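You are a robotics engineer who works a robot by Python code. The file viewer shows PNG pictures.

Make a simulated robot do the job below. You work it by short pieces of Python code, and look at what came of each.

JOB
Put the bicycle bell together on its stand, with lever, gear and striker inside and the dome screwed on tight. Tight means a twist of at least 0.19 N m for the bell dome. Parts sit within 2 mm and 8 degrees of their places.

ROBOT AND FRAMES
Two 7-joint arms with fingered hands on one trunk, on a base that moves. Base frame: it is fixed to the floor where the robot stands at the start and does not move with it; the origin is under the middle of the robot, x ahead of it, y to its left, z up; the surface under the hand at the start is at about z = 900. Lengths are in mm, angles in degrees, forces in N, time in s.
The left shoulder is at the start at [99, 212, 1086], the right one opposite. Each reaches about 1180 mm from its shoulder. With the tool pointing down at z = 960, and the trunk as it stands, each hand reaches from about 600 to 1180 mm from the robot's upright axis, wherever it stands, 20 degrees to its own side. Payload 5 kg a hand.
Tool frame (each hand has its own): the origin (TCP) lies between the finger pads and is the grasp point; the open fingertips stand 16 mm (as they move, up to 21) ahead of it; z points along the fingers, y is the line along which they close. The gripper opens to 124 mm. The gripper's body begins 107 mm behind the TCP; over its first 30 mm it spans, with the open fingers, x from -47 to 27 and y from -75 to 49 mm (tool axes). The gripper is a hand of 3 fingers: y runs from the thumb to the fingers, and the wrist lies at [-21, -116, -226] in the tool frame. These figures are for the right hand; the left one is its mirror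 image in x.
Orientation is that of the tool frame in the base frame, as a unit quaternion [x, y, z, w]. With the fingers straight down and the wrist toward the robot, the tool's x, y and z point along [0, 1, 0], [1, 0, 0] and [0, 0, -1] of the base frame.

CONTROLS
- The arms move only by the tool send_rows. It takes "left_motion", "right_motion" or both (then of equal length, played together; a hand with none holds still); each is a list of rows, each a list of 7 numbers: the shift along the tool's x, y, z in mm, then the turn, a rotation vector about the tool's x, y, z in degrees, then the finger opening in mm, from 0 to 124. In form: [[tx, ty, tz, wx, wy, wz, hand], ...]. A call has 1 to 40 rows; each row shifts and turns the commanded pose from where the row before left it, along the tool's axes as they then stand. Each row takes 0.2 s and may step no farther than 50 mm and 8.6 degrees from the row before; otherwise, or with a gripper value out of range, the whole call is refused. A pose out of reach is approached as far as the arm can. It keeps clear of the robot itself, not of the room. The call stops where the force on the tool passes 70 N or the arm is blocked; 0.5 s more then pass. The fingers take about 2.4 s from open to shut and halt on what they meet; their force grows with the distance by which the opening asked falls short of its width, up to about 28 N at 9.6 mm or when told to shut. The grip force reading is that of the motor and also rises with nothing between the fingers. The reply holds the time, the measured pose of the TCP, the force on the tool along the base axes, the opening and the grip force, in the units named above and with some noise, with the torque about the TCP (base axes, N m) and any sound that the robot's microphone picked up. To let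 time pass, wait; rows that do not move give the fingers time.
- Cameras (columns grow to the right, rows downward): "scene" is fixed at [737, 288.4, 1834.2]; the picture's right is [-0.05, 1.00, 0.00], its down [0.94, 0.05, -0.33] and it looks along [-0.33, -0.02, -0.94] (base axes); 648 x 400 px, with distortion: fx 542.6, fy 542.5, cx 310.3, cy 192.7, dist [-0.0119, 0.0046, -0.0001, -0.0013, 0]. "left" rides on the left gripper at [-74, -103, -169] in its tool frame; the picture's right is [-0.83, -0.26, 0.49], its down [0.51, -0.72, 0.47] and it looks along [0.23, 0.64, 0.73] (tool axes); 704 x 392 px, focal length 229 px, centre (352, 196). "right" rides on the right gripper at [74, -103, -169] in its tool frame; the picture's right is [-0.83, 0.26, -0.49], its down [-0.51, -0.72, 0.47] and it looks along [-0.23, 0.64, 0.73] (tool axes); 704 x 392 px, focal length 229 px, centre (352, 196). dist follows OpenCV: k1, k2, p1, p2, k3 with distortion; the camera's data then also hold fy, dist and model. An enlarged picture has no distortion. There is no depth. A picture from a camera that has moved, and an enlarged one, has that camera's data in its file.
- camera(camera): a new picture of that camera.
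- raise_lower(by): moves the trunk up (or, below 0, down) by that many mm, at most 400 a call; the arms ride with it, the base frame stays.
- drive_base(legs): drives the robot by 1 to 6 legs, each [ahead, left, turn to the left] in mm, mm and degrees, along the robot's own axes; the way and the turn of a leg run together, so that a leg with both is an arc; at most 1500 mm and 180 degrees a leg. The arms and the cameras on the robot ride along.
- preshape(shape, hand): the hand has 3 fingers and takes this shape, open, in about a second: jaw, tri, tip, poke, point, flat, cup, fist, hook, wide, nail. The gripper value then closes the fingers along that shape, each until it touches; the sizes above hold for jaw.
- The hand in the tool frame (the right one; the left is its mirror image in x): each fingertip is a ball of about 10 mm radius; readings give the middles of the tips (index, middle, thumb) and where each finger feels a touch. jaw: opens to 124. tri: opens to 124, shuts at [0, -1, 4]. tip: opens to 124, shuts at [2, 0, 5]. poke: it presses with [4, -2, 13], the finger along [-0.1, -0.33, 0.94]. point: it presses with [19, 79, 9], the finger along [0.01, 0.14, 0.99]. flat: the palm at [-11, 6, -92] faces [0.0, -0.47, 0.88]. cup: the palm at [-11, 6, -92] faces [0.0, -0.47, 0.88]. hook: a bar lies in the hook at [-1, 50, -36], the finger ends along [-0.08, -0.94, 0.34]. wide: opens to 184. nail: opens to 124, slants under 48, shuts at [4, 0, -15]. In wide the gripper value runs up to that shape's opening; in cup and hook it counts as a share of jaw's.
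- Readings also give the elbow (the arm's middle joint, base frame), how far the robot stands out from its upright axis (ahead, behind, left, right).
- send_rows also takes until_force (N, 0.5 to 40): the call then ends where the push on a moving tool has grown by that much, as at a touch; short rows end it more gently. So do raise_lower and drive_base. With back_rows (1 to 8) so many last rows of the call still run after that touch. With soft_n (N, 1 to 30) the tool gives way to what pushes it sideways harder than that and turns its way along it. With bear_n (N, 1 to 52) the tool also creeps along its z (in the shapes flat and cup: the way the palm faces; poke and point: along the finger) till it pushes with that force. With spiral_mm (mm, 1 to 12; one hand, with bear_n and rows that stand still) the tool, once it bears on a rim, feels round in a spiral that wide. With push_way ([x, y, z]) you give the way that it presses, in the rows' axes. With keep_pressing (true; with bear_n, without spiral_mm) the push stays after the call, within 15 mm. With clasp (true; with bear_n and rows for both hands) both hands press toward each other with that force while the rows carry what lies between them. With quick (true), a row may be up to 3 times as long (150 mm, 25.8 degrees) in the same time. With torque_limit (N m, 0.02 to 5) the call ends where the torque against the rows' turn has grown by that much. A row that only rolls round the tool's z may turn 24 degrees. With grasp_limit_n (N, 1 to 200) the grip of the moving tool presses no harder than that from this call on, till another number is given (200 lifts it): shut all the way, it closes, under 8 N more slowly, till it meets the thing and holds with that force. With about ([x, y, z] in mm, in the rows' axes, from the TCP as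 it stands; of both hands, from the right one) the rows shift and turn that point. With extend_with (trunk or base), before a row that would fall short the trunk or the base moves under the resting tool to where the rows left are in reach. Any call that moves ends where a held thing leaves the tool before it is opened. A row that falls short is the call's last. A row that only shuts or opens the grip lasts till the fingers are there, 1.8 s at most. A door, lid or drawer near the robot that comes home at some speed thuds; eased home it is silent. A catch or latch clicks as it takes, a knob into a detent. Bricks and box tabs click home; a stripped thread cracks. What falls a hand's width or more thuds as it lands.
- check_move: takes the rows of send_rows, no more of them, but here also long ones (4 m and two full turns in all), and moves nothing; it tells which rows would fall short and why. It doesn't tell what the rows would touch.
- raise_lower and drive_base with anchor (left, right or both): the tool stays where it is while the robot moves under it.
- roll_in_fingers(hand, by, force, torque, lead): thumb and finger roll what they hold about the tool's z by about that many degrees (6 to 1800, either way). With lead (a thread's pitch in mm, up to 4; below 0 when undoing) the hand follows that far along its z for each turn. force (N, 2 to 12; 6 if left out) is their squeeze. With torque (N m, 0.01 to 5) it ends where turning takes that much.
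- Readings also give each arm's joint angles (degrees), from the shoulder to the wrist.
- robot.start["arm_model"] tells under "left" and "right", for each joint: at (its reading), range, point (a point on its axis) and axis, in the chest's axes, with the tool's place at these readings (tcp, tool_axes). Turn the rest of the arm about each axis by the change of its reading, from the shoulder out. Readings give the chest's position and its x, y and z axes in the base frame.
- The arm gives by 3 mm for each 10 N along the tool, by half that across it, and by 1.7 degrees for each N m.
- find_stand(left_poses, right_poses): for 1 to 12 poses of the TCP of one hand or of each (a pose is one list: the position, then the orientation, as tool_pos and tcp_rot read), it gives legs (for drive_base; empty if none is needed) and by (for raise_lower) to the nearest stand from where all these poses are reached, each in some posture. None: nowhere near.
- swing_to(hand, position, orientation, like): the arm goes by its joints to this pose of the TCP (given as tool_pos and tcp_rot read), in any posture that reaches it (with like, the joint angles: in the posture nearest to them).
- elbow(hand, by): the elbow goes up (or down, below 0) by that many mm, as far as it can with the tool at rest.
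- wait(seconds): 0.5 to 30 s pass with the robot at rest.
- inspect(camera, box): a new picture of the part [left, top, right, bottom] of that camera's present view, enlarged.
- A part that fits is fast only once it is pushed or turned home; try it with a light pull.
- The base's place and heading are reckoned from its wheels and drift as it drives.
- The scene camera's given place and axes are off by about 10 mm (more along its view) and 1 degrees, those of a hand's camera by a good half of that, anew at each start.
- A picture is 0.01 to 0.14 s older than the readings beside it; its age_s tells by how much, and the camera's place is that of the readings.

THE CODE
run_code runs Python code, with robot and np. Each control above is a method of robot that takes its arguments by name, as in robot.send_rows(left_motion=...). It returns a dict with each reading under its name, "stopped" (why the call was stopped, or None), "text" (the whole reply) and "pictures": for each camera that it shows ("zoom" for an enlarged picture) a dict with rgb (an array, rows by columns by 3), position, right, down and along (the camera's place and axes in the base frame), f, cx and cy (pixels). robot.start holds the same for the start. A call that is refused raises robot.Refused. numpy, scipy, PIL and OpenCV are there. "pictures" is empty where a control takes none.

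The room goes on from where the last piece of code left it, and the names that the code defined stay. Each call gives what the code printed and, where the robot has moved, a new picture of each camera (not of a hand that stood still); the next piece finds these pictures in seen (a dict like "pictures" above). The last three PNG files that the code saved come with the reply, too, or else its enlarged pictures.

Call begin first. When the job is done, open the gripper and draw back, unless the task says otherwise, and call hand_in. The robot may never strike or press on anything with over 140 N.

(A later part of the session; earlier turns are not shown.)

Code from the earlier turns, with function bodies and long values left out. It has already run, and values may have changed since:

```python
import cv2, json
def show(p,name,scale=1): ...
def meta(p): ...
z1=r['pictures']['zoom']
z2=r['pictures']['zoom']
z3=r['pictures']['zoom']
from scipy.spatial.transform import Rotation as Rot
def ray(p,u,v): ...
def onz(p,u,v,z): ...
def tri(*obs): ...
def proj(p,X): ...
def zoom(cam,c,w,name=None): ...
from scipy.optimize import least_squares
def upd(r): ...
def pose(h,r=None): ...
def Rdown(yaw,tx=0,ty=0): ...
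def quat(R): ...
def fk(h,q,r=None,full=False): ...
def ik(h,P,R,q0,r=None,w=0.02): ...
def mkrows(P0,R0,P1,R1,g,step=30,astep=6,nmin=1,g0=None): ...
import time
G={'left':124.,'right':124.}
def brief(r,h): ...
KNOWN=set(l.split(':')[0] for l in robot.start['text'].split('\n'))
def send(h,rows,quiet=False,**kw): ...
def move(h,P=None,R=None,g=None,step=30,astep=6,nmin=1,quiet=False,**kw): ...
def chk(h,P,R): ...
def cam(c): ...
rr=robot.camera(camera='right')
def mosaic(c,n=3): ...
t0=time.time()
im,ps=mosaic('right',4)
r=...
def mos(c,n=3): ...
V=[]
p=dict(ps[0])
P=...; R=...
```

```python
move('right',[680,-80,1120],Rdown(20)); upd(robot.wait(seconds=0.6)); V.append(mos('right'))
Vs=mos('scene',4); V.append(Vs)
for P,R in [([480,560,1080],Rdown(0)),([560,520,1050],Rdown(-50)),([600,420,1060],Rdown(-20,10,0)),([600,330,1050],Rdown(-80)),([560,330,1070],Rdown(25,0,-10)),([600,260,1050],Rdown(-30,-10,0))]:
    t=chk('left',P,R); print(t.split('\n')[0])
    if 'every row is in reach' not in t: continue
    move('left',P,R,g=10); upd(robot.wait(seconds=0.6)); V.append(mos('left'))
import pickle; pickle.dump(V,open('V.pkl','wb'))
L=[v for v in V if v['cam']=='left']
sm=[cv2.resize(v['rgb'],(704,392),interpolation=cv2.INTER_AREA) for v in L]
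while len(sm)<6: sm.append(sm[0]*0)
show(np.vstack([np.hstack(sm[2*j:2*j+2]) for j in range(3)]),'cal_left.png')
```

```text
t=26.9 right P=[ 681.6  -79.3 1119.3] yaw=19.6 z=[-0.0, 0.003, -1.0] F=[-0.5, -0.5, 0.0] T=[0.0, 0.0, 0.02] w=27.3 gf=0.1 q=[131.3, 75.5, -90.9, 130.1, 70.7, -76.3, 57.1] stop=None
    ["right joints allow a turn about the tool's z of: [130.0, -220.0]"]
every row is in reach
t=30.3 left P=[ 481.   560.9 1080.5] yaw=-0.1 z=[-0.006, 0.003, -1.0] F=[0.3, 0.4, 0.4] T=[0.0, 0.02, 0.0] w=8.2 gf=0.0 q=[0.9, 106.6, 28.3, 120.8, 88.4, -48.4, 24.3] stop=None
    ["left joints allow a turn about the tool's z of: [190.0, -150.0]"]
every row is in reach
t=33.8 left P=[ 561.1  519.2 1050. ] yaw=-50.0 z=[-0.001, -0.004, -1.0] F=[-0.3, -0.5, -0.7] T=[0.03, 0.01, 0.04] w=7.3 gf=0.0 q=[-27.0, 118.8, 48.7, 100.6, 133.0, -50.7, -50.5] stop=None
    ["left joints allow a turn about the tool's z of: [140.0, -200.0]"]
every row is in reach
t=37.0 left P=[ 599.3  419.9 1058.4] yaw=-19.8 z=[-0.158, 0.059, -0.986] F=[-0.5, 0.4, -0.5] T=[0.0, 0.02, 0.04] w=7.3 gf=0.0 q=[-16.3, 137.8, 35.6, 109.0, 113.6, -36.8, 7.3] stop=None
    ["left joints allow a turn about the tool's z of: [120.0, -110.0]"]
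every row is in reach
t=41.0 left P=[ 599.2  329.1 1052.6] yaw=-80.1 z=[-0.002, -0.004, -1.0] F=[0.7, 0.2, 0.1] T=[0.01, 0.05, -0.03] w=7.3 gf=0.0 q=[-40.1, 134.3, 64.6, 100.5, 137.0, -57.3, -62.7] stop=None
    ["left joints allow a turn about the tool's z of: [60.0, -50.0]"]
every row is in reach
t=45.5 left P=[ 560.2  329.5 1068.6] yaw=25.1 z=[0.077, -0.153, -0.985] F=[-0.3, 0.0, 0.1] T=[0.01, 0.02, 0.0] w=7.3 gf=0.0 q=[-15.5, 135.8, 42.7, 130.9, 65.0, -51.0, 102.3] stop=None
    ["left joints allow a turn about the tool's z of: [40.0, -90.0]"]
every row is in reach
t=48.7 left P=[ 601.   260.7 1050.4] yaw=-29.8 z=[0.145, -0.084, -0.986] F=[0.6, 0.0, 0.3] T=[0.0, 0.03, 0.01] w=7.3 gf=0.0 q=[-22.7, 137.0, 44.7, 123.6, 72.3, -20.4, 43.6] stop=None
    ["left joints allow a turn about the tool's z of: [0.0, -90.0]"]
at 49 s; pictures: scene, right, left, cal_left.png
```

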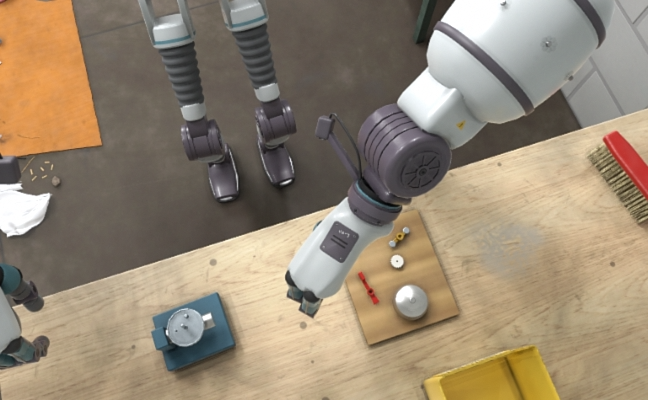

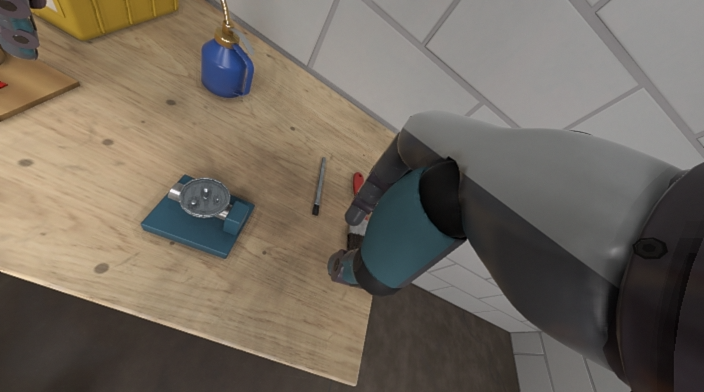

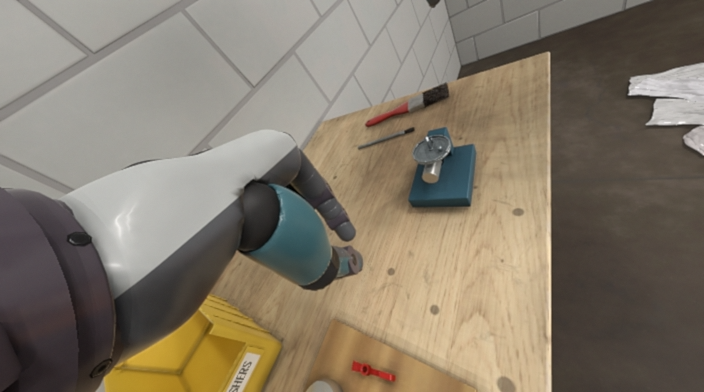

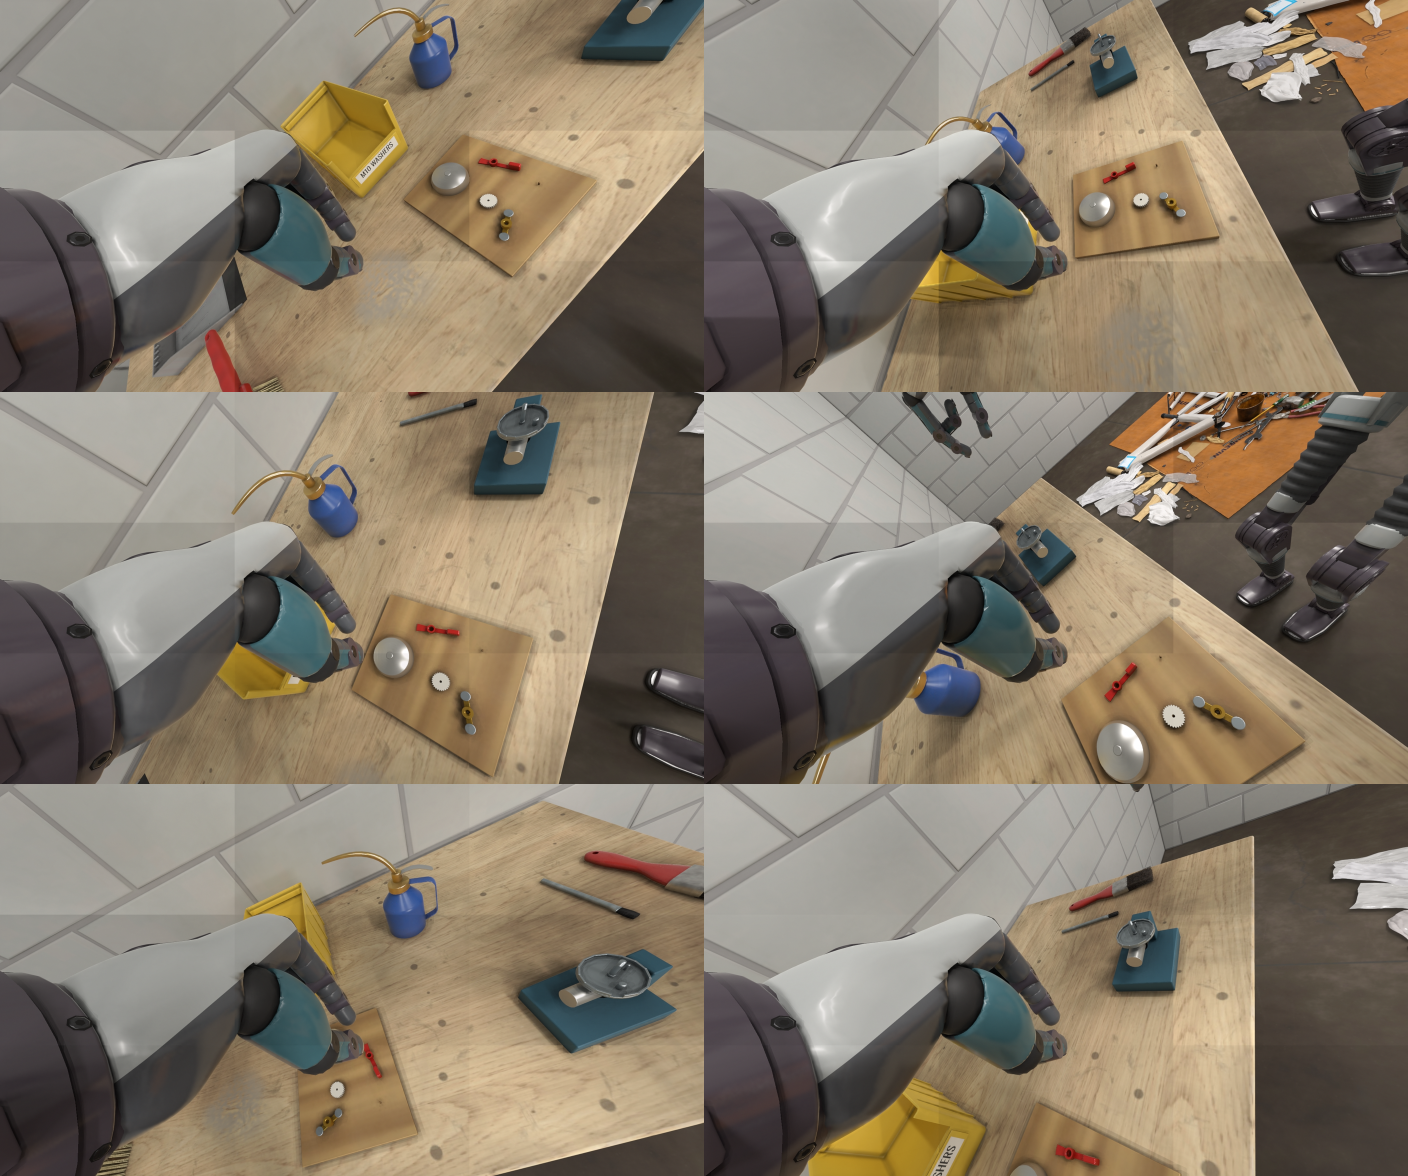

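```python
CAL={c:np.zeros(6) for c in('left','right','scene')}
def fix(p,c=None,cal=None):
    c=c or p['cam']; x=(cal or CAL)[c]
    M=np.array([p['right'],p['down'],p['along']],float).T
    U,_,Vt=np.linalg.svd(M); M=U@Vt
    M2=M@Rot.from_rotvec(np.radians(x[3:6])).as_matrix()
    q=dict(p); q['position']=np.array(p['position'])+M@x[:3]; q['right'],q['down'],q['along']=M2.T; q['cam']=c; q['raw']=p
    return q
def projN(p,X):
    d=np.asarray(X,float)-p['position']; z=d@p['along']
    return np.stack([p['cx']+p['f']*(d@p['right'])/z,p['cy']+p['f']*(d@p['down'])/z],-1),z
def rect(p,x0,x1,y0,y1,z,res):
    xs=np.arange(x0,x1,res)+res/2; ys=np.arange(y0,y1,res)+res/2
    X,Y=np.meshgrid(xs,ys,indexing='ij'); uv,zz=projN(p,np.stack([X,Y,np.full_like(X,z)],-1))
    uv[zz<1]=-100
    return cv2.remap(p['rgb'],(uv[...,0]-.5).astype(np.float32),(uv[...,1]-.5).astype(np.float32),cv2.INTER_CUBIC)
X0,X1,Y0,Y1,RES=380,850,-100,700,0.5
def hp(im):
    g=np.log(cv2.cvtColor(im,cv2.COLOR_RGB2GRAY).astype(np.float32)+10)
    return cv2.GaussianBlur(g,(0,0),1.3)-cv2.GaussianBlur(g,(0,0),10)
def woodmask(im):
    hsv=cv2.cvtColor(cv2.GaussianBlur(im,(0,0),2),cv2.COLOR_RGB2HSV)
    return (hsv[...,0]>8)&(hsv[...,0]<24)&(hsv[...,1]>25)&(hsv[...,1]<115)&(hsv[...,2]>85)
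def matches(sr,zb):
    ref=rect(fix(Vs),X0,X1,Y0,Y1,zb,RES); Hr=hp(ref); Mr=woodmask(ref); out=[]; w=36
    bpoly=np.array([onz(robot.start['pictures']['scene'],u,v,905)[:2] for u,v in[(322,232),(420,200),(468,322),(366,355)]])
    mm=np.zeros(Mr.shape,np.uint8); cv2.fillPoly(mm,[np.array([[(y-Y0)/RES,(x-X0)/RES] for x,y in bpoly],np.int32)],1); Mr&=mm==0
    for k,v in enumerate(V):
        if v['cam']=='scene': continue
        fv=fix(v); im=rect(fv,X0,X1,Y0,Y1,zb,RES); H=hp(im); M=woodmask(im)
        for i in range(w+sr,H.shape[0]-w-sr,40):
            for j in range(w+sr,H.shape[1]-w-sr,40):
                if Mr[i-w:i+w,j-w:j+w].mean()<0.98 or M[i-w:i+w,j-w:j+w].mean()<0.95: continue
                c=cv2.matchTemplate(H[i-w-sr:i+w+sr,j-w-sr:j+w+sr],Hr[i-w:i+w,j-w:j+w],cv2.TM_CCOEFF_NORMED)
                a,b=np.unravel_index(c.argmax(),c.shape)
                if c[a,b]<0.7 or min(a,b)<1 or max(a,b)>=2*sr: continue
                g=np.array([c[a+1,b]-c[a-1,b],c[a,b+1]-c[a,b-1]])/2
                hxy=(c[a+1,b+1]+c[a-1,b-1]-c[a+1,b-1]-c[a-1,b+1])/4
                Hs=np.array([[c[a+1,b]+c[a-1,b]-2*c[a,b],hxy],[hxy,c[a,b+1]+c[a,b-1]-2*c[a,b]]])
                if np.linalg.eigvalsh(Hs).max()>-0.004: continue
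                d=np.array([a-sr,b-sr])-np.linalg.solve(Hs,g)
                A=np.array([X0+i*RES,Y0+j*RES,zb]); B=A+np.r_[d*RES,0]
                out.append((k,*projN(fix(Vs),A)[0],*projN(fv,B)[0]))
    return np.array(out)
def onzN(p,uv,z):
    d=p['along']+np.outer((uv[:,0]-p['cx'])/p['f'],p['right'])+np.outer((uv[:,1]-p['cy'])/p['f'],p['down'])
    return p['position']+d*((z-p['position'][2])/d[:,2])[:,None]
def calres(x,Mt,per=False):
    cal={'left':x[:6],'right':x[6:12],'scene':x[12:18]}; zb=x[18]; out=[]
    A=onzN(fix(Vs,cal=cal),Mt[:,1:3],zb)
    for k in np.unique(Mt[:,0]).astype(int):
        s=Mt[:,0]==k; e=(onzN(fix(V[k],cal=cal),Mt[s,3:5],zb)-A[s])[:,:2]; out.append(e.ravel())
        if per: print(k,V[k]['cam'],s.sum(),np.median(e,0),np.median(abs(e-np.median(e,0)),0))
    return np.concatenate(out)
xc=np.r_[np.zeros(18),900.]
for sr in(44,12,8):
    Mt=matches(sr,xc[18])
    s=least_squares(calres,xc,args=(Mt,),loss='soft_l1' if sr>20 else 'cauchy',f_scale=0.3); xc=s.x
    CAL.update(left=xc[:6],right=xc[6:12],scene=xc[12:18]); print(len(Mt),xc,np.median(abs(s.fun)))
_=calres(xc,Mt,True)
```

```text
1016 [  0.05  -7.24 -10.02  -0.14   0.31   0.21   7.3    6.09   3.04  -0.69   0.01   0.03 -35.31  27.71  24.01   1.86   0.42  -0.01 901.05] 0.4171508639188062
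1877 [ -0.96  -5.42  -8.5    0.04   0.42   0.06   5.93   3.98   1.97  -0.68   0.16  -0.11 -20.6    9.34  27.97   0.71  -0.43   0.12 902.5 ] 0.3763200299101186
1815 [ -1.05  -4.92  -7.94   0.07   0.46   0.01   5.45   4.02   2.56  -0.7    0.19  -0.17 -18.55   5.72  29.47   0.46  -0.56   0.09 902.33] 0.3585723497192248
0 right 114 [-0.89  0.17] [0.36 0.31]
1 right 149 [0.35 0.01] [0.41 0.29]
2 right 175 [0.07 0.38] [0.13 0.35]
3 right 138 [-0.45  0.35] [0.16 0.61]
4 right 122 [ 1.75 -0.07] [0.35 0.37]
5 right 103 [0.08 0.01] [0.22 0.24]
6 right 128 [ 0.1  -1.21] [0.24 0.32]
8 left 170 [-0.06 -0.43] [0.12 0.48]
9 left 188 [ 0.23 -0.2 ] [0.23 0.35]
10 left 148 [0.19 1.43] [0.22 0.29]
11 left 82 [-0.85  1.08] [0.08 0.22]
12 left 171 [-0.2   0.01] [0.1  0.25]
13 left 127 [-0.05 -0.11] [0.12 0.19]
at 49 s; pictures: none, as the robot has not moved
```

```python
ks=np.unique(Mt[:,0]).astype(int)
def vfix(v,cal,fs,dv=None):
    q=fix(v,cal=cal); q['f']=q['f']*(1+fs/100)
    if dv is not None:
        Rr=Rot.from_rotvec(np.radians(dv[3:])).as_matrix(); c=v['tool'][0]
        q['position']=Rr@(q['position']-c)+c+dv[:3]
        for n in('right','down','along'): q[n]=Rr@q[n]
    return q
def res2(x,usef,usev,per=False):
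    cal={'left':x[:6],'right':x[6:12],'scene':x[12:18]}; zb=x[18]; fs=dict(zip(('left','right','scene'),x[19:22])); out=[]
    A=onzN(vfix(Vs,cal,fs['scene']),Mt[:,1:3],zb)
    for n,k in enumerate(ks):
        s=Mt[:,0]==k; dv=x[22+6*n:28+6*n] if usev else None
        e=(onzN(vfix(V[k],cal,fs[V[k]['cam']],dv),Mt[s,3:5],zb)-A[s])[:,:2].ravel()
        out.append(e/np.sqrt(1+(e/0.3)**2)/0.15)
        if per: print(k,V[k]['cam'],np.median(abs(e)).round(3),dv)
    out.append(x[19:22]/(2 if usef else 1e-3))
    if usev: out.append((x[22:].reshape(-1,6)/[.5,.5,.5,.1,.1,.1]).ravel())
    out.append(x[:12]/np.tile([5,5,5,.6,.6,.6],2))
    return np.concatenate(out)
for usef,usev in((1,0),(0,1),(1,1)):
    s=least_squares(res2,np.r_[xc,np.zeros(3+(6*len(ks) if usev else 0))],args=(usef,usev),max_nfev=60)
    print(usef,usev,s.cost,s.x[:22]); res2(s.x,usef,usev,True)
    if (usef,usev)==(0,1): xv=s.x
```

```text
1 0 3672.44385874989 [ -1.31  -4.93  -6.1    0.05   0.47  -0.02   5.4    2.9    4.36  -0.79   0.19  -0.23 -18.99   2.61   5.55   0.29  -0.52   0.04 903.19  -0.66  -0.72   2.73]
0 right 0.385 None
1 right 0.375 None
2 right 0.251 None
3 right 0.166 None
4 right 1.33 None
5 right 0.211 None
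6 right 0.204 None
8 left 0.179 None
9 left 0.249 None
10 left 0.751 None
11 left 0.837 None
12 left 0.215 None
13 left 0.272 None
0 1 2343.274371740953 [ -0.98  -4.3   -7.96   0.24   0.49  -0.04   6.06   2.84   3.19  -0.96   0.03  -0.16 -14.18  13.41  30.     0.99  -0.83   0.21 903.62   0.     0.     0.  ]
0 right 0.152 [ 1.65 -0.19  0.39 -0.2   0.17  0.02]
1 right 0.166 [-0.01  0.06  0.07  0.08  0.26 -0.  ]
2 right 0.153 [ 0.12 -0.75  0.26  0.22  0.33  0.02]
3 right 0.142 [ 0.11  0.51  0.54 -0.12 -0.   -0.03]
4 right 0.128 [-1.49  0.43 -0.62 -0.44  0.01 -0.13]
5 right 0.147 [ 0.3  -0.03 -0.21  0.05 -0.01  0.13]
6 right 0.28 [ 0.24  0.53 -0.5  -0.01  0.1   0.  ]
8 left 0.129 [ 0.29  0.64 -0.25 -0.08  0.12 -0.07]
9 left 0.147 [ 0.3  -0.72 -1.6  -0.07 -0.07 -0.04]
10 left 0.144 [-1.11 -0.79  0.44 -0.08 -0.04  0.01]
11 left 0.056 [ 0.25 -0.5   0.62 -0.14 -0.14  0.02]
12 left 0.139 [-0.24  0.18  0.48 -0.04  0.22 -0.  ]
13 left 0.093 [-0.42  0.62  0.39 -0.05  0.03  0.04]
1 1 2115.9166478933985 [  0.4   -2.83  -8.2    0.35   0.29   0.02   5.64   3.9    4.13  -0.86   0.09  -0.12 -18.15  20.12 -11.13   1.27  -0.54   0.18 901.42   0.28  -0.09   4.65]
0 right 0.132 [ 1.43 -0.   -0.07 -0.08 -0.01  0.07]
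1 right 0.134 [-0.17  0.42 -0.18 -0.05  0.1  -0.03]
2 right 0.124 [ 0.33 -0.57  0.37  0.05  0.15  0.04]
3 right 0.127 [ 0.48 -0.53  0.47 -0.02 -0.02 -0.05]
4 right 0.138 [-1.33  0.57 -0.66 -0.18 -0.03 -0.1 ]
5 right 0.153 [-0.    0.15  0.19 -0.08 -0.06  0.08]
6 right 0.137 [ 0.23  0.8  -0.08  0.08  0.13 -0.04]
8 left 0.125 [ 0.17  0.65 -0.24 -0.11  0.05 -0.02]
9 left 0.142 [ 0.3  -0.54 -1.31  0.06 -0.03 -0.04]
10 left 0.147 [-0.81 -1.08  0.6  -0.02 -0.14  0.04]
11 left 0.078 [ 0.26 -0.53  0.92  0.15 -0.1   0.  ]
12 left 0.136 [-0.47  0.26  0.16 -0.09 -0.09  0.01]
13 left 0.104 [-0.4   0.39 -0.16 -0.   -0.04  0.  ]
at 49 s; pictures: none, as the robot has not moved
```

```python
for c,n in(('right',3),('scene',4)):
    im,ps=mosaic(c,n)
    for k,p in enumerate(ps): print(c,p['rgb'].shape,p['f'],p['cx'],p['cy'], round(p['cx']+p['rgb'].shape[1]*(k%n),1), round(p['cy']+p['rgb'].shape[0]*(k//n),1))
```

```text
right (392, 704, 3) 686.9 1055.7 587.9 1055.7 587.9
right (392, 704, 3) 686.9 352.0 587.9 1056.0 587.9
right (392, 704, 3) 686.9 -351.7 587.9 1056.3 587.9
right (392, 704, 3) 687.0 1055.9 196.0 1055.9 588.0
right (392, 704, 3) 687.3 352.0 196.0 1056.0 588.0
right (392, 704, 3) 687.0 -351.9 196.0 1056.1 588.0
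right (392, 704, 3) 686.9 1055.7 -195.9 1055.7 588.1
right (392, 704, 3) 686.9 352.0 -195.9 1056.0 588.1
right (392, 704, 3) 686.9 -351.7 -195.9 1056.3 588.1
scene (398, 648, 3) 2146.9 1232.4 764.7 1232.4 764.7
scene (398, 648, 3) 2154.1 591.0 766.0 1239.0 766.0
scene (398, 648, 3) 2145.1 -52.0 764.4 1244.0 764.4
scene (398, 648, 3) 2136.2 -692.7 763.5 1251.3 763.5
scene (398, 648, 3) 2152.4 1234.3 368.6 1234.3 766.6
scene (398, 648, 3) 2156.0 591.2 368.5 1239.2 766.5
scene (398, 648, 3) 2152.4 -52.6 368.6 1243.4 766.6
scene (398, 648, 3) 2145.1 -696.2 368.7 1247.8 766.7
scene (398, 648, 3) 2152.4 1234.3 -29.2 1234.3 766.8
scene (398, 648, 3) 2156.0 591.2 -29.0 1239.2 767.0
scene (398, 648, 3) 2152.4 -52.8 -29.2 1243.2 766.8
scene (398, 648, 3) 2145.1 -696.4 -29.1 1247.6 766.9
scene (398, 648, 3) 2145.1 1231.7 -424.6 1231.7 769.4
scene (398, 648, 3) 2150.5 590.6 -425.6 1238.6 768.4
scene (398, 648, 3) 2143.3 -51.9 -424.2 1244.1 769.8
scene (398, 648, 3) 2134.4 -692.3 -423.5 1251.7 770.5
at 49 s; pictures: 229_zoom.png, 230_zoom.png, 231_zoom.png
```

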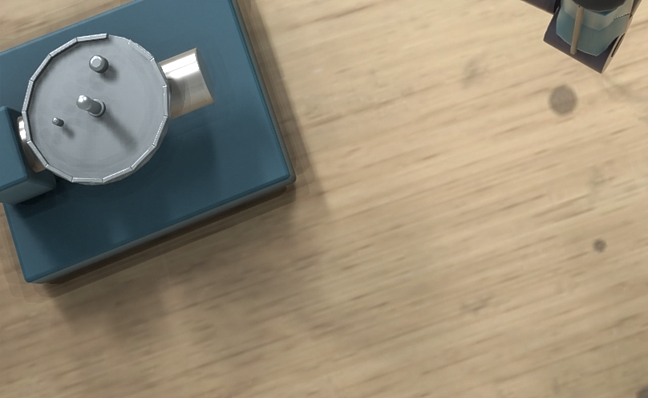

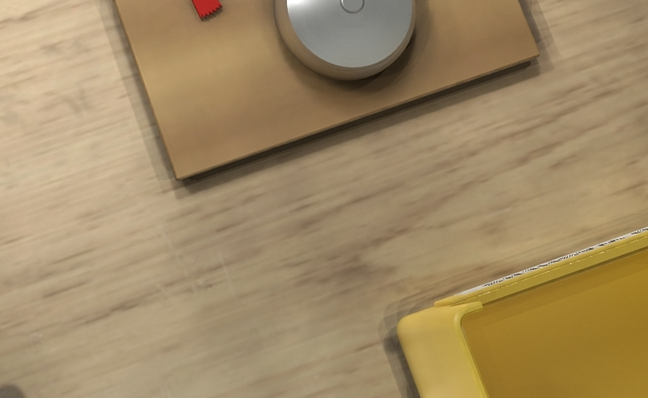

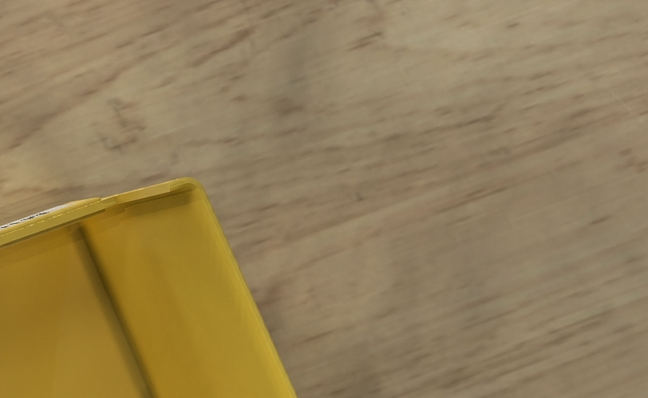

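```python
old=Vs['rgb'].copy(); F,CX,CY=2152.,1240.,767.
new=np.zeros((1592,2592,3),np.uint8); U,W=np.meshgrid(np.arange(2592)+.5,np.arange(1592)+.5)
for k,p in enumerate(ps):
    i,j=k%4,k//4; t=old[398*j:398*(j+1),648*i:648*(i+1)]
    mu=((U-CX)/F*p['f']+p['cx']-.5).astype(np.float32); mv=((W-CY)/F*p['f']+p['cy']-.5).astype(np.float32)
    m=(mu>-3)&(mu<650)&(mv>-3)&(mv<400)
    new[m]=cv2.remap(t,mu,mv,cv2.INTER_CUBIC,borderMode=cv2.BORDER_REPLICATE)[m]
Vs.update(rgb=new,f=F,cx=CX,cy=CY)
for v in V:
    if v['cam']!='scene': v.update(f=687.,cx=1056.,cy=588.)
for sr in(24,10):
    Mt=matches(sr,xc[18])
    s=least_squares(calres,xc,args=(Mt,),loss='soft_l1',f_scale=0.3); xc=s.x
    CAL.update(left=xc[:6],right=xc[6:12],scene=xc[12:18]); print(len(Mt),xc,np.median(abs(s.fun)))
_=calres(xc,Mt,True)
for usef,usev in((0,1),(1,1)):
    s=least_squares(res2,np.r_[xc,np.zeros(3+(6*len(ks) if usev else 0))],args=(usef,usev),max_nfev=60)
    print(usef,usev,s.cost,s.x[:22]); res2(s.x,usef,usev,True)
    if (usef,usev)==(0,1): xv=s.x
    else: xvf=s.x
```

```text
1650 [ -1.02  -5.14  -8.15   0.06   0.46   0.06   5.75   5.73   2.71  -0.55   0.15   0.01 -24.55   1.08  24.66   0.13   0.     0.04 902.23] 0.2985502988229314
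1751 [ -1.03  -5.17  -8.09   0.05   0.46   0.06   5.77   5.7    2.73  -0.55   0.15   0.   -24.84   0.93  24.88   0.12   0.02   0.03 902.22] 0.3079469434680675
1 right 152 [ 0.11 -0.08] [0.14 0.32]
2 right 176 [0.15 0.15] [0.06 0.15]
3 right 141 [-0.87  0.45] [0.14 0.18]
4 right 126 [1.27 0.02] [0.18 0.19]
5 right 104 [-0.33 -0.  ] [0.12 0.1 ]
6 right 131 [ 0.11 -1.  ] [0.06 0.4 ]
8 left 172 [-0.06 -0.49] [0.15 0.31]
9 left 188 [ 0.24 -0.36] [0.13 0.25]
10 left 159 [0.18 1.2 ] [0.16 0.29]
11 left 100 [-0.68  0.68] [0.12 0.23]
12 left 174 [-0.19  0.13] [0.1  0.16]
13 left 128 [ 0.14 -0.13] [0.13 0.16]
0 1 726.4583130689489 [ -0.11  -2.93  -7.84   0.28   0.33  -0.01   4.92   5.     3.14  -0.66   0.21  -0.11 -21.94   2.99  24.25   0.23  -0.15   0.04 900.93   0.    -0.    -0.  ]
numpy/_core/fromnumeric.py:3860: RuntimeWarning: Mean of empty slice.
  return _methods._mean(a, axis=axis, dtype=dtype,
numpy/_core/_methods.py:144: RuntimeWarning: invalid value encountered in scalar divide
  ret = ret.dtype.type(ret / rcount)
0 right nan [-0.  0. -0. -0.  0. -0.]
1 right 0.047 [-0.09  0.72 -0.39 -0.03  0.01 -0.02]
2 right 0.049 [ 0.1  -0.45  0.75 -0.01 -0.06  0.02]
3 right 0.042 [ 0.8  -0.53  0.66 -0.02 -0.01 -0.07]
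4 right 0.039 [-1.01 -0.09 -0.97  0.03  0.01 -0.04]
5 right 0.054 [ 0.1  -0.08  0.52 -0.05 -0.03  0.08]
6 right 0.043 [ 0.19  0.91 -0.62  0.09 -0.04  0.02]
8 left 0.042 [-0.06  0.67  0.43  0.02  0.07  0.01]
9 left 0.05 [ 0.21  0.01 -1.19  0.07  0.04 -0.04]
10 left 0.047 [-0.28 -0.87  0.78 -0.02 -0.02  0.  ]
11 left 0.058 [ 0.23 -0.33  0.   -0.   -0.04  0.01]
12 left 0.049 [ 0.02 -0.15  0.29  0.01 -0.09  0.  ]
13 left 0.054 [-0.2   0.18 -0.26 -0.06  0.    0.02]
1 1 723.1294909037823 [ -0.13  -2.9   -7.96   0.28   0.35  -0.02   4.94   4.97   3.2   -0.67   0.2   -0.12 -21.58   3.14  26.97   0.24  -0.18   0.04 900.93   0.06  -0.    -0.3 ]
0 right nan [ 0. -0. -0.  0.  0.  0.]
1 right 0.045 [-0.09  0.71 -0.4  -0.02  0.02 -0.02]
2 right 0.049 [ 0.09 -0.45  0.74 -0.   -0.05  0.02]
3 right 0.044 [ 0.81 -0.53  0.67 -0.02 -0.   -0.07]
4 right 0.039 [-1.   -0.08 -0.94  0.02  0.02 -0.04]
5 right 0.054 [ 0.07 -0.07  0.51 -0.06 -0.03  0.07]
6 right 0.041 [ 0.21  0.89 -0.63  0.09 -0.04  0.02]
8 left 0.038 [-0.07  0.67  0.43  0.02  0.08  0.01]
9 left 0.05 [ 0.21 -0.01 -1.24  0.05  0.03 -0.05]
10 left 0.048 [-0.29 -0.88  0.77 -0.01 -0.02  0.  ]
11 left 0.054 [ 0.23 -0.32 -0.01 -0.03 -0.04  0.01]
12 left 0.048 [ 0.02 -0.15  0.32  0.02 -0.07  0.01]
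13 left 0.055 [-0.18  0.21 -0.21 -0.06  0.02  0.02]
at 49 s; pictures: none, as the robot has not moved
```

```python
V[0].update(f=916.1,cx=1408.,cy=784.)
Mt=matches(10,xc[18])
s=least_squares(res2,xv,args=(0,1),max_nfev=60); xv=s.x; print(xv[:22]); 
CAL.update(left=xv[:6],right=xv[6:12],scene=xv[12:18]); ZB=xv[18]
VC={int(k):vfix(V[k],CAL,0,xv[22+6*n:28+6*n]) for n,k in enumerate(ks)}; VC[7]=fix(Vs)
def crop(p,X,mm,out=400):
    uv,z=projN(p,X); s=mm/z*p['f']/out
    q=dict(p); q['f']=p['f']/s; q['cx']=(p['cx']-uv[0])/s+out/2; q['cy']=(p['cy']-uv[1])/s+out/2
    U,W=np.meshgrid(np.arange(out)+.5,np.arange(out)+.5)
    q['rgb']=cv2.remap(p['rgb'],((U-out/2)*s+uv[0]-.5).astype(np.float32),((W-out/2)*s+uv[1]-.5).astype(np.float32),cv2.INTER_CUBIC); return q
def look(p,X,mm,out=500):
    # virtual camera aimed at X, base z up in the picture
    a=np.array(X,float)-p['position']; d=np.linalg.norm(a); a/=d
    rt=np.cross(a,[0,0,1.]); rt/=np.linalg.norm(rt); dn=np.cross(a,rt); f=out*d/mm
    q=dict(position=p['position'],right=rt,down=dn,along=a,f=f,cx=out/2,cy=out/2,cam=p.get('cam'))
    U,W=np.meshgrid(np.arange(out)+.5-out/2,np.arange(out)+.5-out/2)
    uv,z=projN(p,p['position']+100*(a+U[...,None]/f*rt+W[...,None]/f*dn)); uv[z<0]=-99
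    q['rgb']=cv2.remap(p['rgb'],(uv[...,0]-.5).astype(np.float32),(uv[...,1]-.5).astype(np.float32),cv2.INTER_CUBIC); return q
def grid(ims,nc,name):
    ims=[i['rgb'] if isinstance(i,dict) else i for i in ims]
    while len(ims)%nc: ims.append(ims[0]*0)
    show(np.vstack([np.hstack(ims[j:j+nc]) for j in range(0,len(ims),nc)]),name)
for n,(u,v) in dict(lever=(239,263),gear=(331,159),striker=(340,73),dome=(384,294),pin=(197,135)).items(): print(n,onz(fix(z2,'scene'),u,v,918))
print('post',tri((fix(z1,'scene'),273,181),(fix(z3,'right'),381,171)))
grid([look(VC[k],[545,418,915],160,500) for k in(0,1,2,3,4,5,8,9,10)],3,'a.png')
grid([look(VC[k],[662,84,972],90,500) for k in(5,6,7,10,12,13)],3,'b.png')
```

```text
[  0.17  -2.77  -7.75   0.26   0.3   -0.06   4.99   5.03   3.47  -0.63   0.18  -0.16 -21.7    2.97  24.43   0.22  -0.18  -0.02 900.62   0.     0.    -0.  ]
lever [581.83 354.5  918.  ]
gear [529.18 398.02 918.  ]
striker [485.93 402.36 918.  ]
dome [592.68 423.12 918.  ]
pin [520.88 332.98 918.  ]
post (array([ 660.78,   74.21, 1001.53]), [0.91, 0.91])
at 49 s; pictures: a.png, b.png
```

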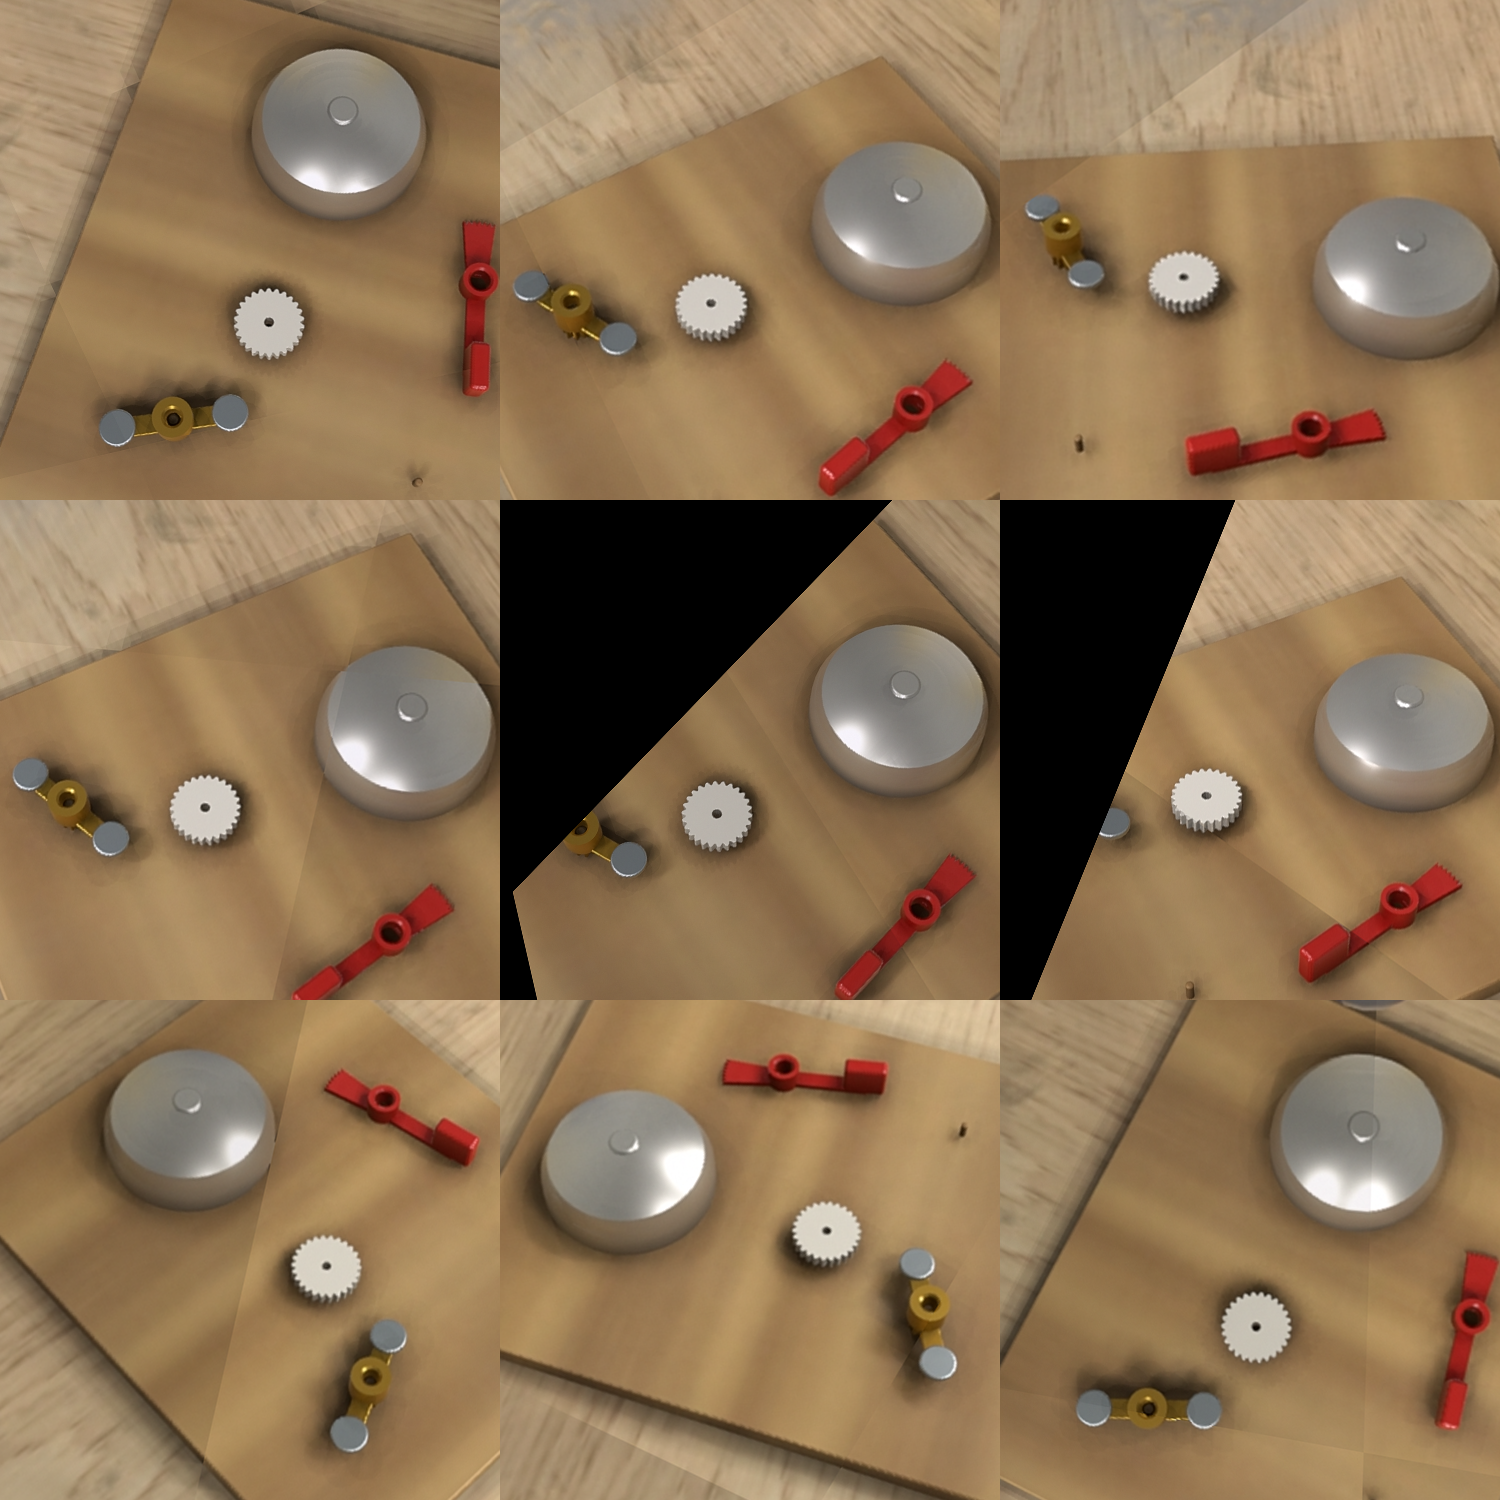

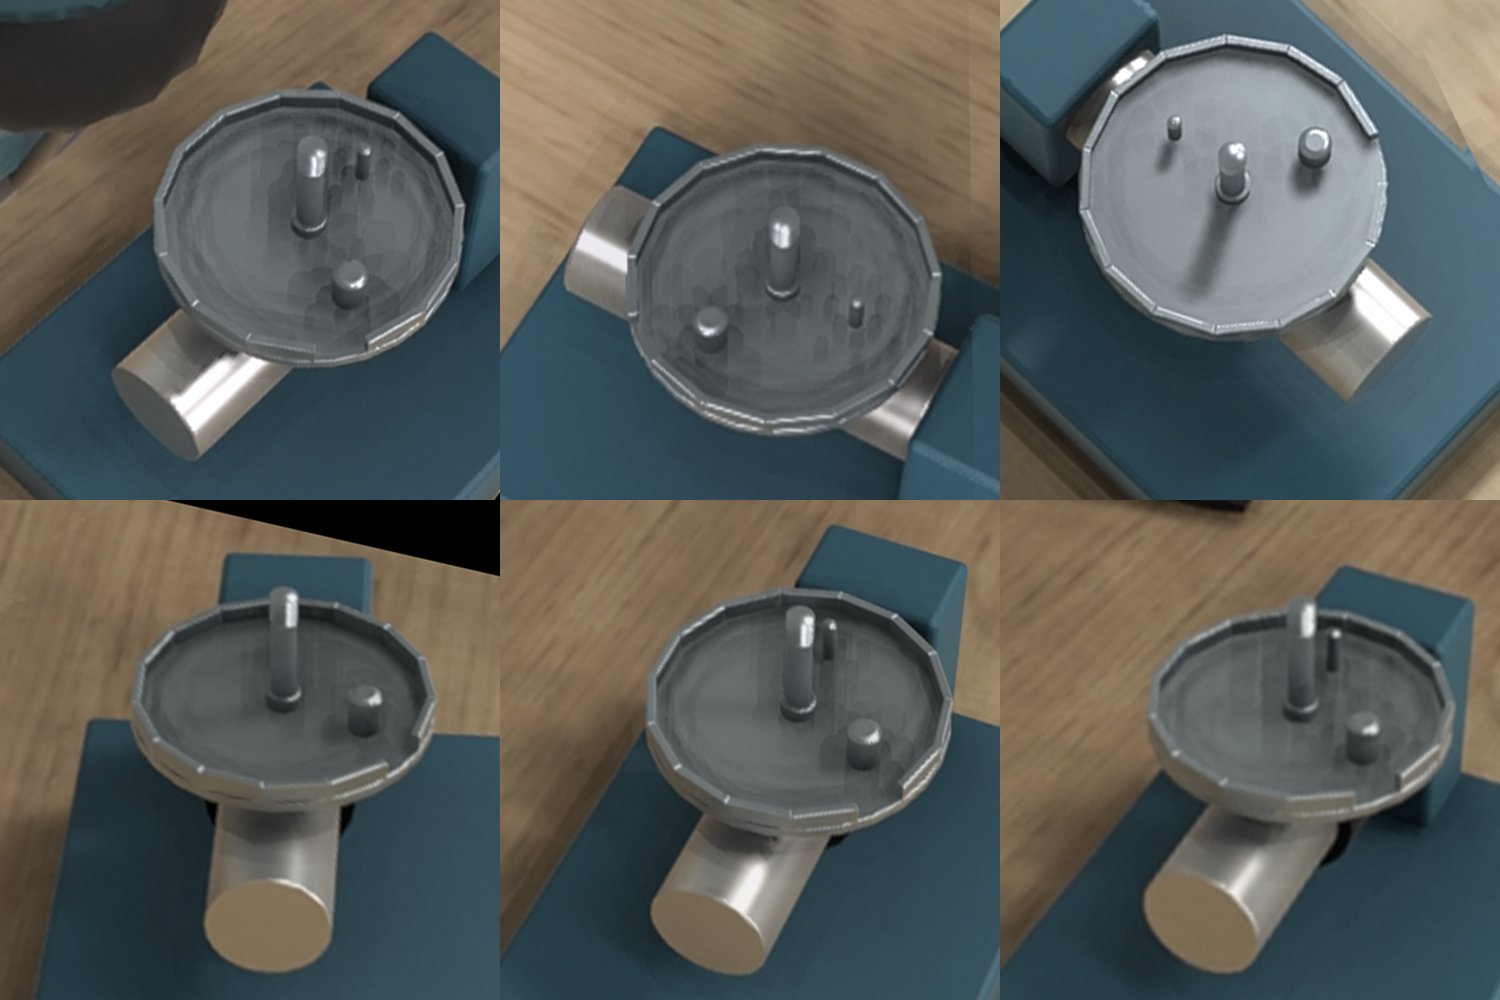

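```python
LA={k:look(VC[k],[545,418,915],160,500) for k in(0,1,2,3,4,5,8,9,10)}
LB={k:look(VC[k],[662,84,972],90,500) for k in(5,6,7,10,12,13)}
def T(L,d): return tri(*[(L[k],*uv) for k,uv in d.items()])
PT={}
for n,L,d in [('gear',LA,{0:(269,322),1:(211,303),2:(184,277),3:(205,307),4:(217,314),5:(206,296),8:(327,266),9:(327,230),10:(256,327)}),
 ('lever',LA,{0:(480,280),1:(414,404),2:(311,426),3:(391,432),4:(421,407),5:(399,399),8:(383,98),9:(283,65),10:(472,316)}),
 ('striker',LA,{0:(172,417),1:(71,301),2:(62,227),3:(67,299),8:(371,376),9:(430,303),10:(147,408)}),
 ('w1',LA,{0:(117,427),1:(31,285),2:(42,207),3:(30,273),8:(349,432),9:(438,362),10:(93,407)}),
 ('w2',LA,{0:(230,411),1:(118,337),2:(86,272),3:(111,337),8:(388,335),9:(417,262),10:(204,410)}),
 ('dome',LA,{0:(343,109),1:(407,187),2:(411,239),3:(412,206),4:(405,183),5:(409,195),8:(187,100),9:(124,140),10:(363,125)}),
 ('boardcorner',LA,{1:(382,57),2:(493,136),3:(411,33),5:(402,77)}),
 ('post',LB,{5:(311,150),6:(284,221),7:(233,156),10:(283,101),12:(299,120),13:(301,112)}),
 ('lpin',LB,{5:(351,272),6:(211,319),7:(316,141),10:(365,195),12:(364,230),13:(363,221)}),
 ('gpin',LB,{5:(364,148),6:(357,302),7:(174,120),12:(329,123),13:(334,133)}),
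 ('rimA',LB,{5:(368,344),7:(374,135),10:(417,235),12:(404,284),13:(397,277)}),
 ('rimB',LB,{5:(315,350),7:(383,183),10:(386,263),12:(357,307),13:(353,293)})]:
    X,e=T(L,d); PT[n]=X; print(n,X,e)
grid([look(VC[k],PT[n]-[0,0,4],w,500) for n,w in(('lever',80),('gear',45),('striker',60)) for k in(2,9,1)],3,'a.png')
```

```text
gear [529.53 398.08 918.17] [0.09, 0.03, 0.09, 0.16, 0.08, 0.2, 0.12, 0.12, 0.14]
lever [582.07 354.9  917.39] [0.2, 0.33, 0.09, 0.41, 0.2, 0.18, 0.47, 0.63, 0.21]
striker [488.02 401.61 924.74] [0.07, 0.1, 0.1, 0.12, 0.16, 0.05, 0.19]
w1 [475.8  413.4  919.26] [0.03, 0.12, 0.33, 0.14, 0.41, 0.05, 0.34]
w2 [500.38 390.   919.65] [0.18, 0.09, 0.1, 0.12, 0.1, 0.13, 0.06]
dome [595.3  420.76 932.7 ] [0.11, 0.29, 0.26, 0.09, 0.1, 0.25, 0.19, 0.34, 0.33]
boardcorner [609.63 502.04 908.89] [0.26, 0.1, 0.15, 0.06]
post [661.17  73.3  998.73] [0.25, 0.15, 0.39, 0.09, 0.18, 0.44]
lpin [645.06  72.29 983.27] [0.21, 0.08, 0.38, 0.22, 0.16, 0.12]
gpin [667.16  59.85 984.07] [0.24, 0.25, 0.36, 0.29, 0.18]
rimA [633.97  73.73 978.94] [0.48, 0.2, 0.22, 0.52, 0.46]
rimB [635.86  82.61 978.67] [0.02, 0.04, 0.16, 0.09, 0.07]
at 49 s; pictures: a.png
```

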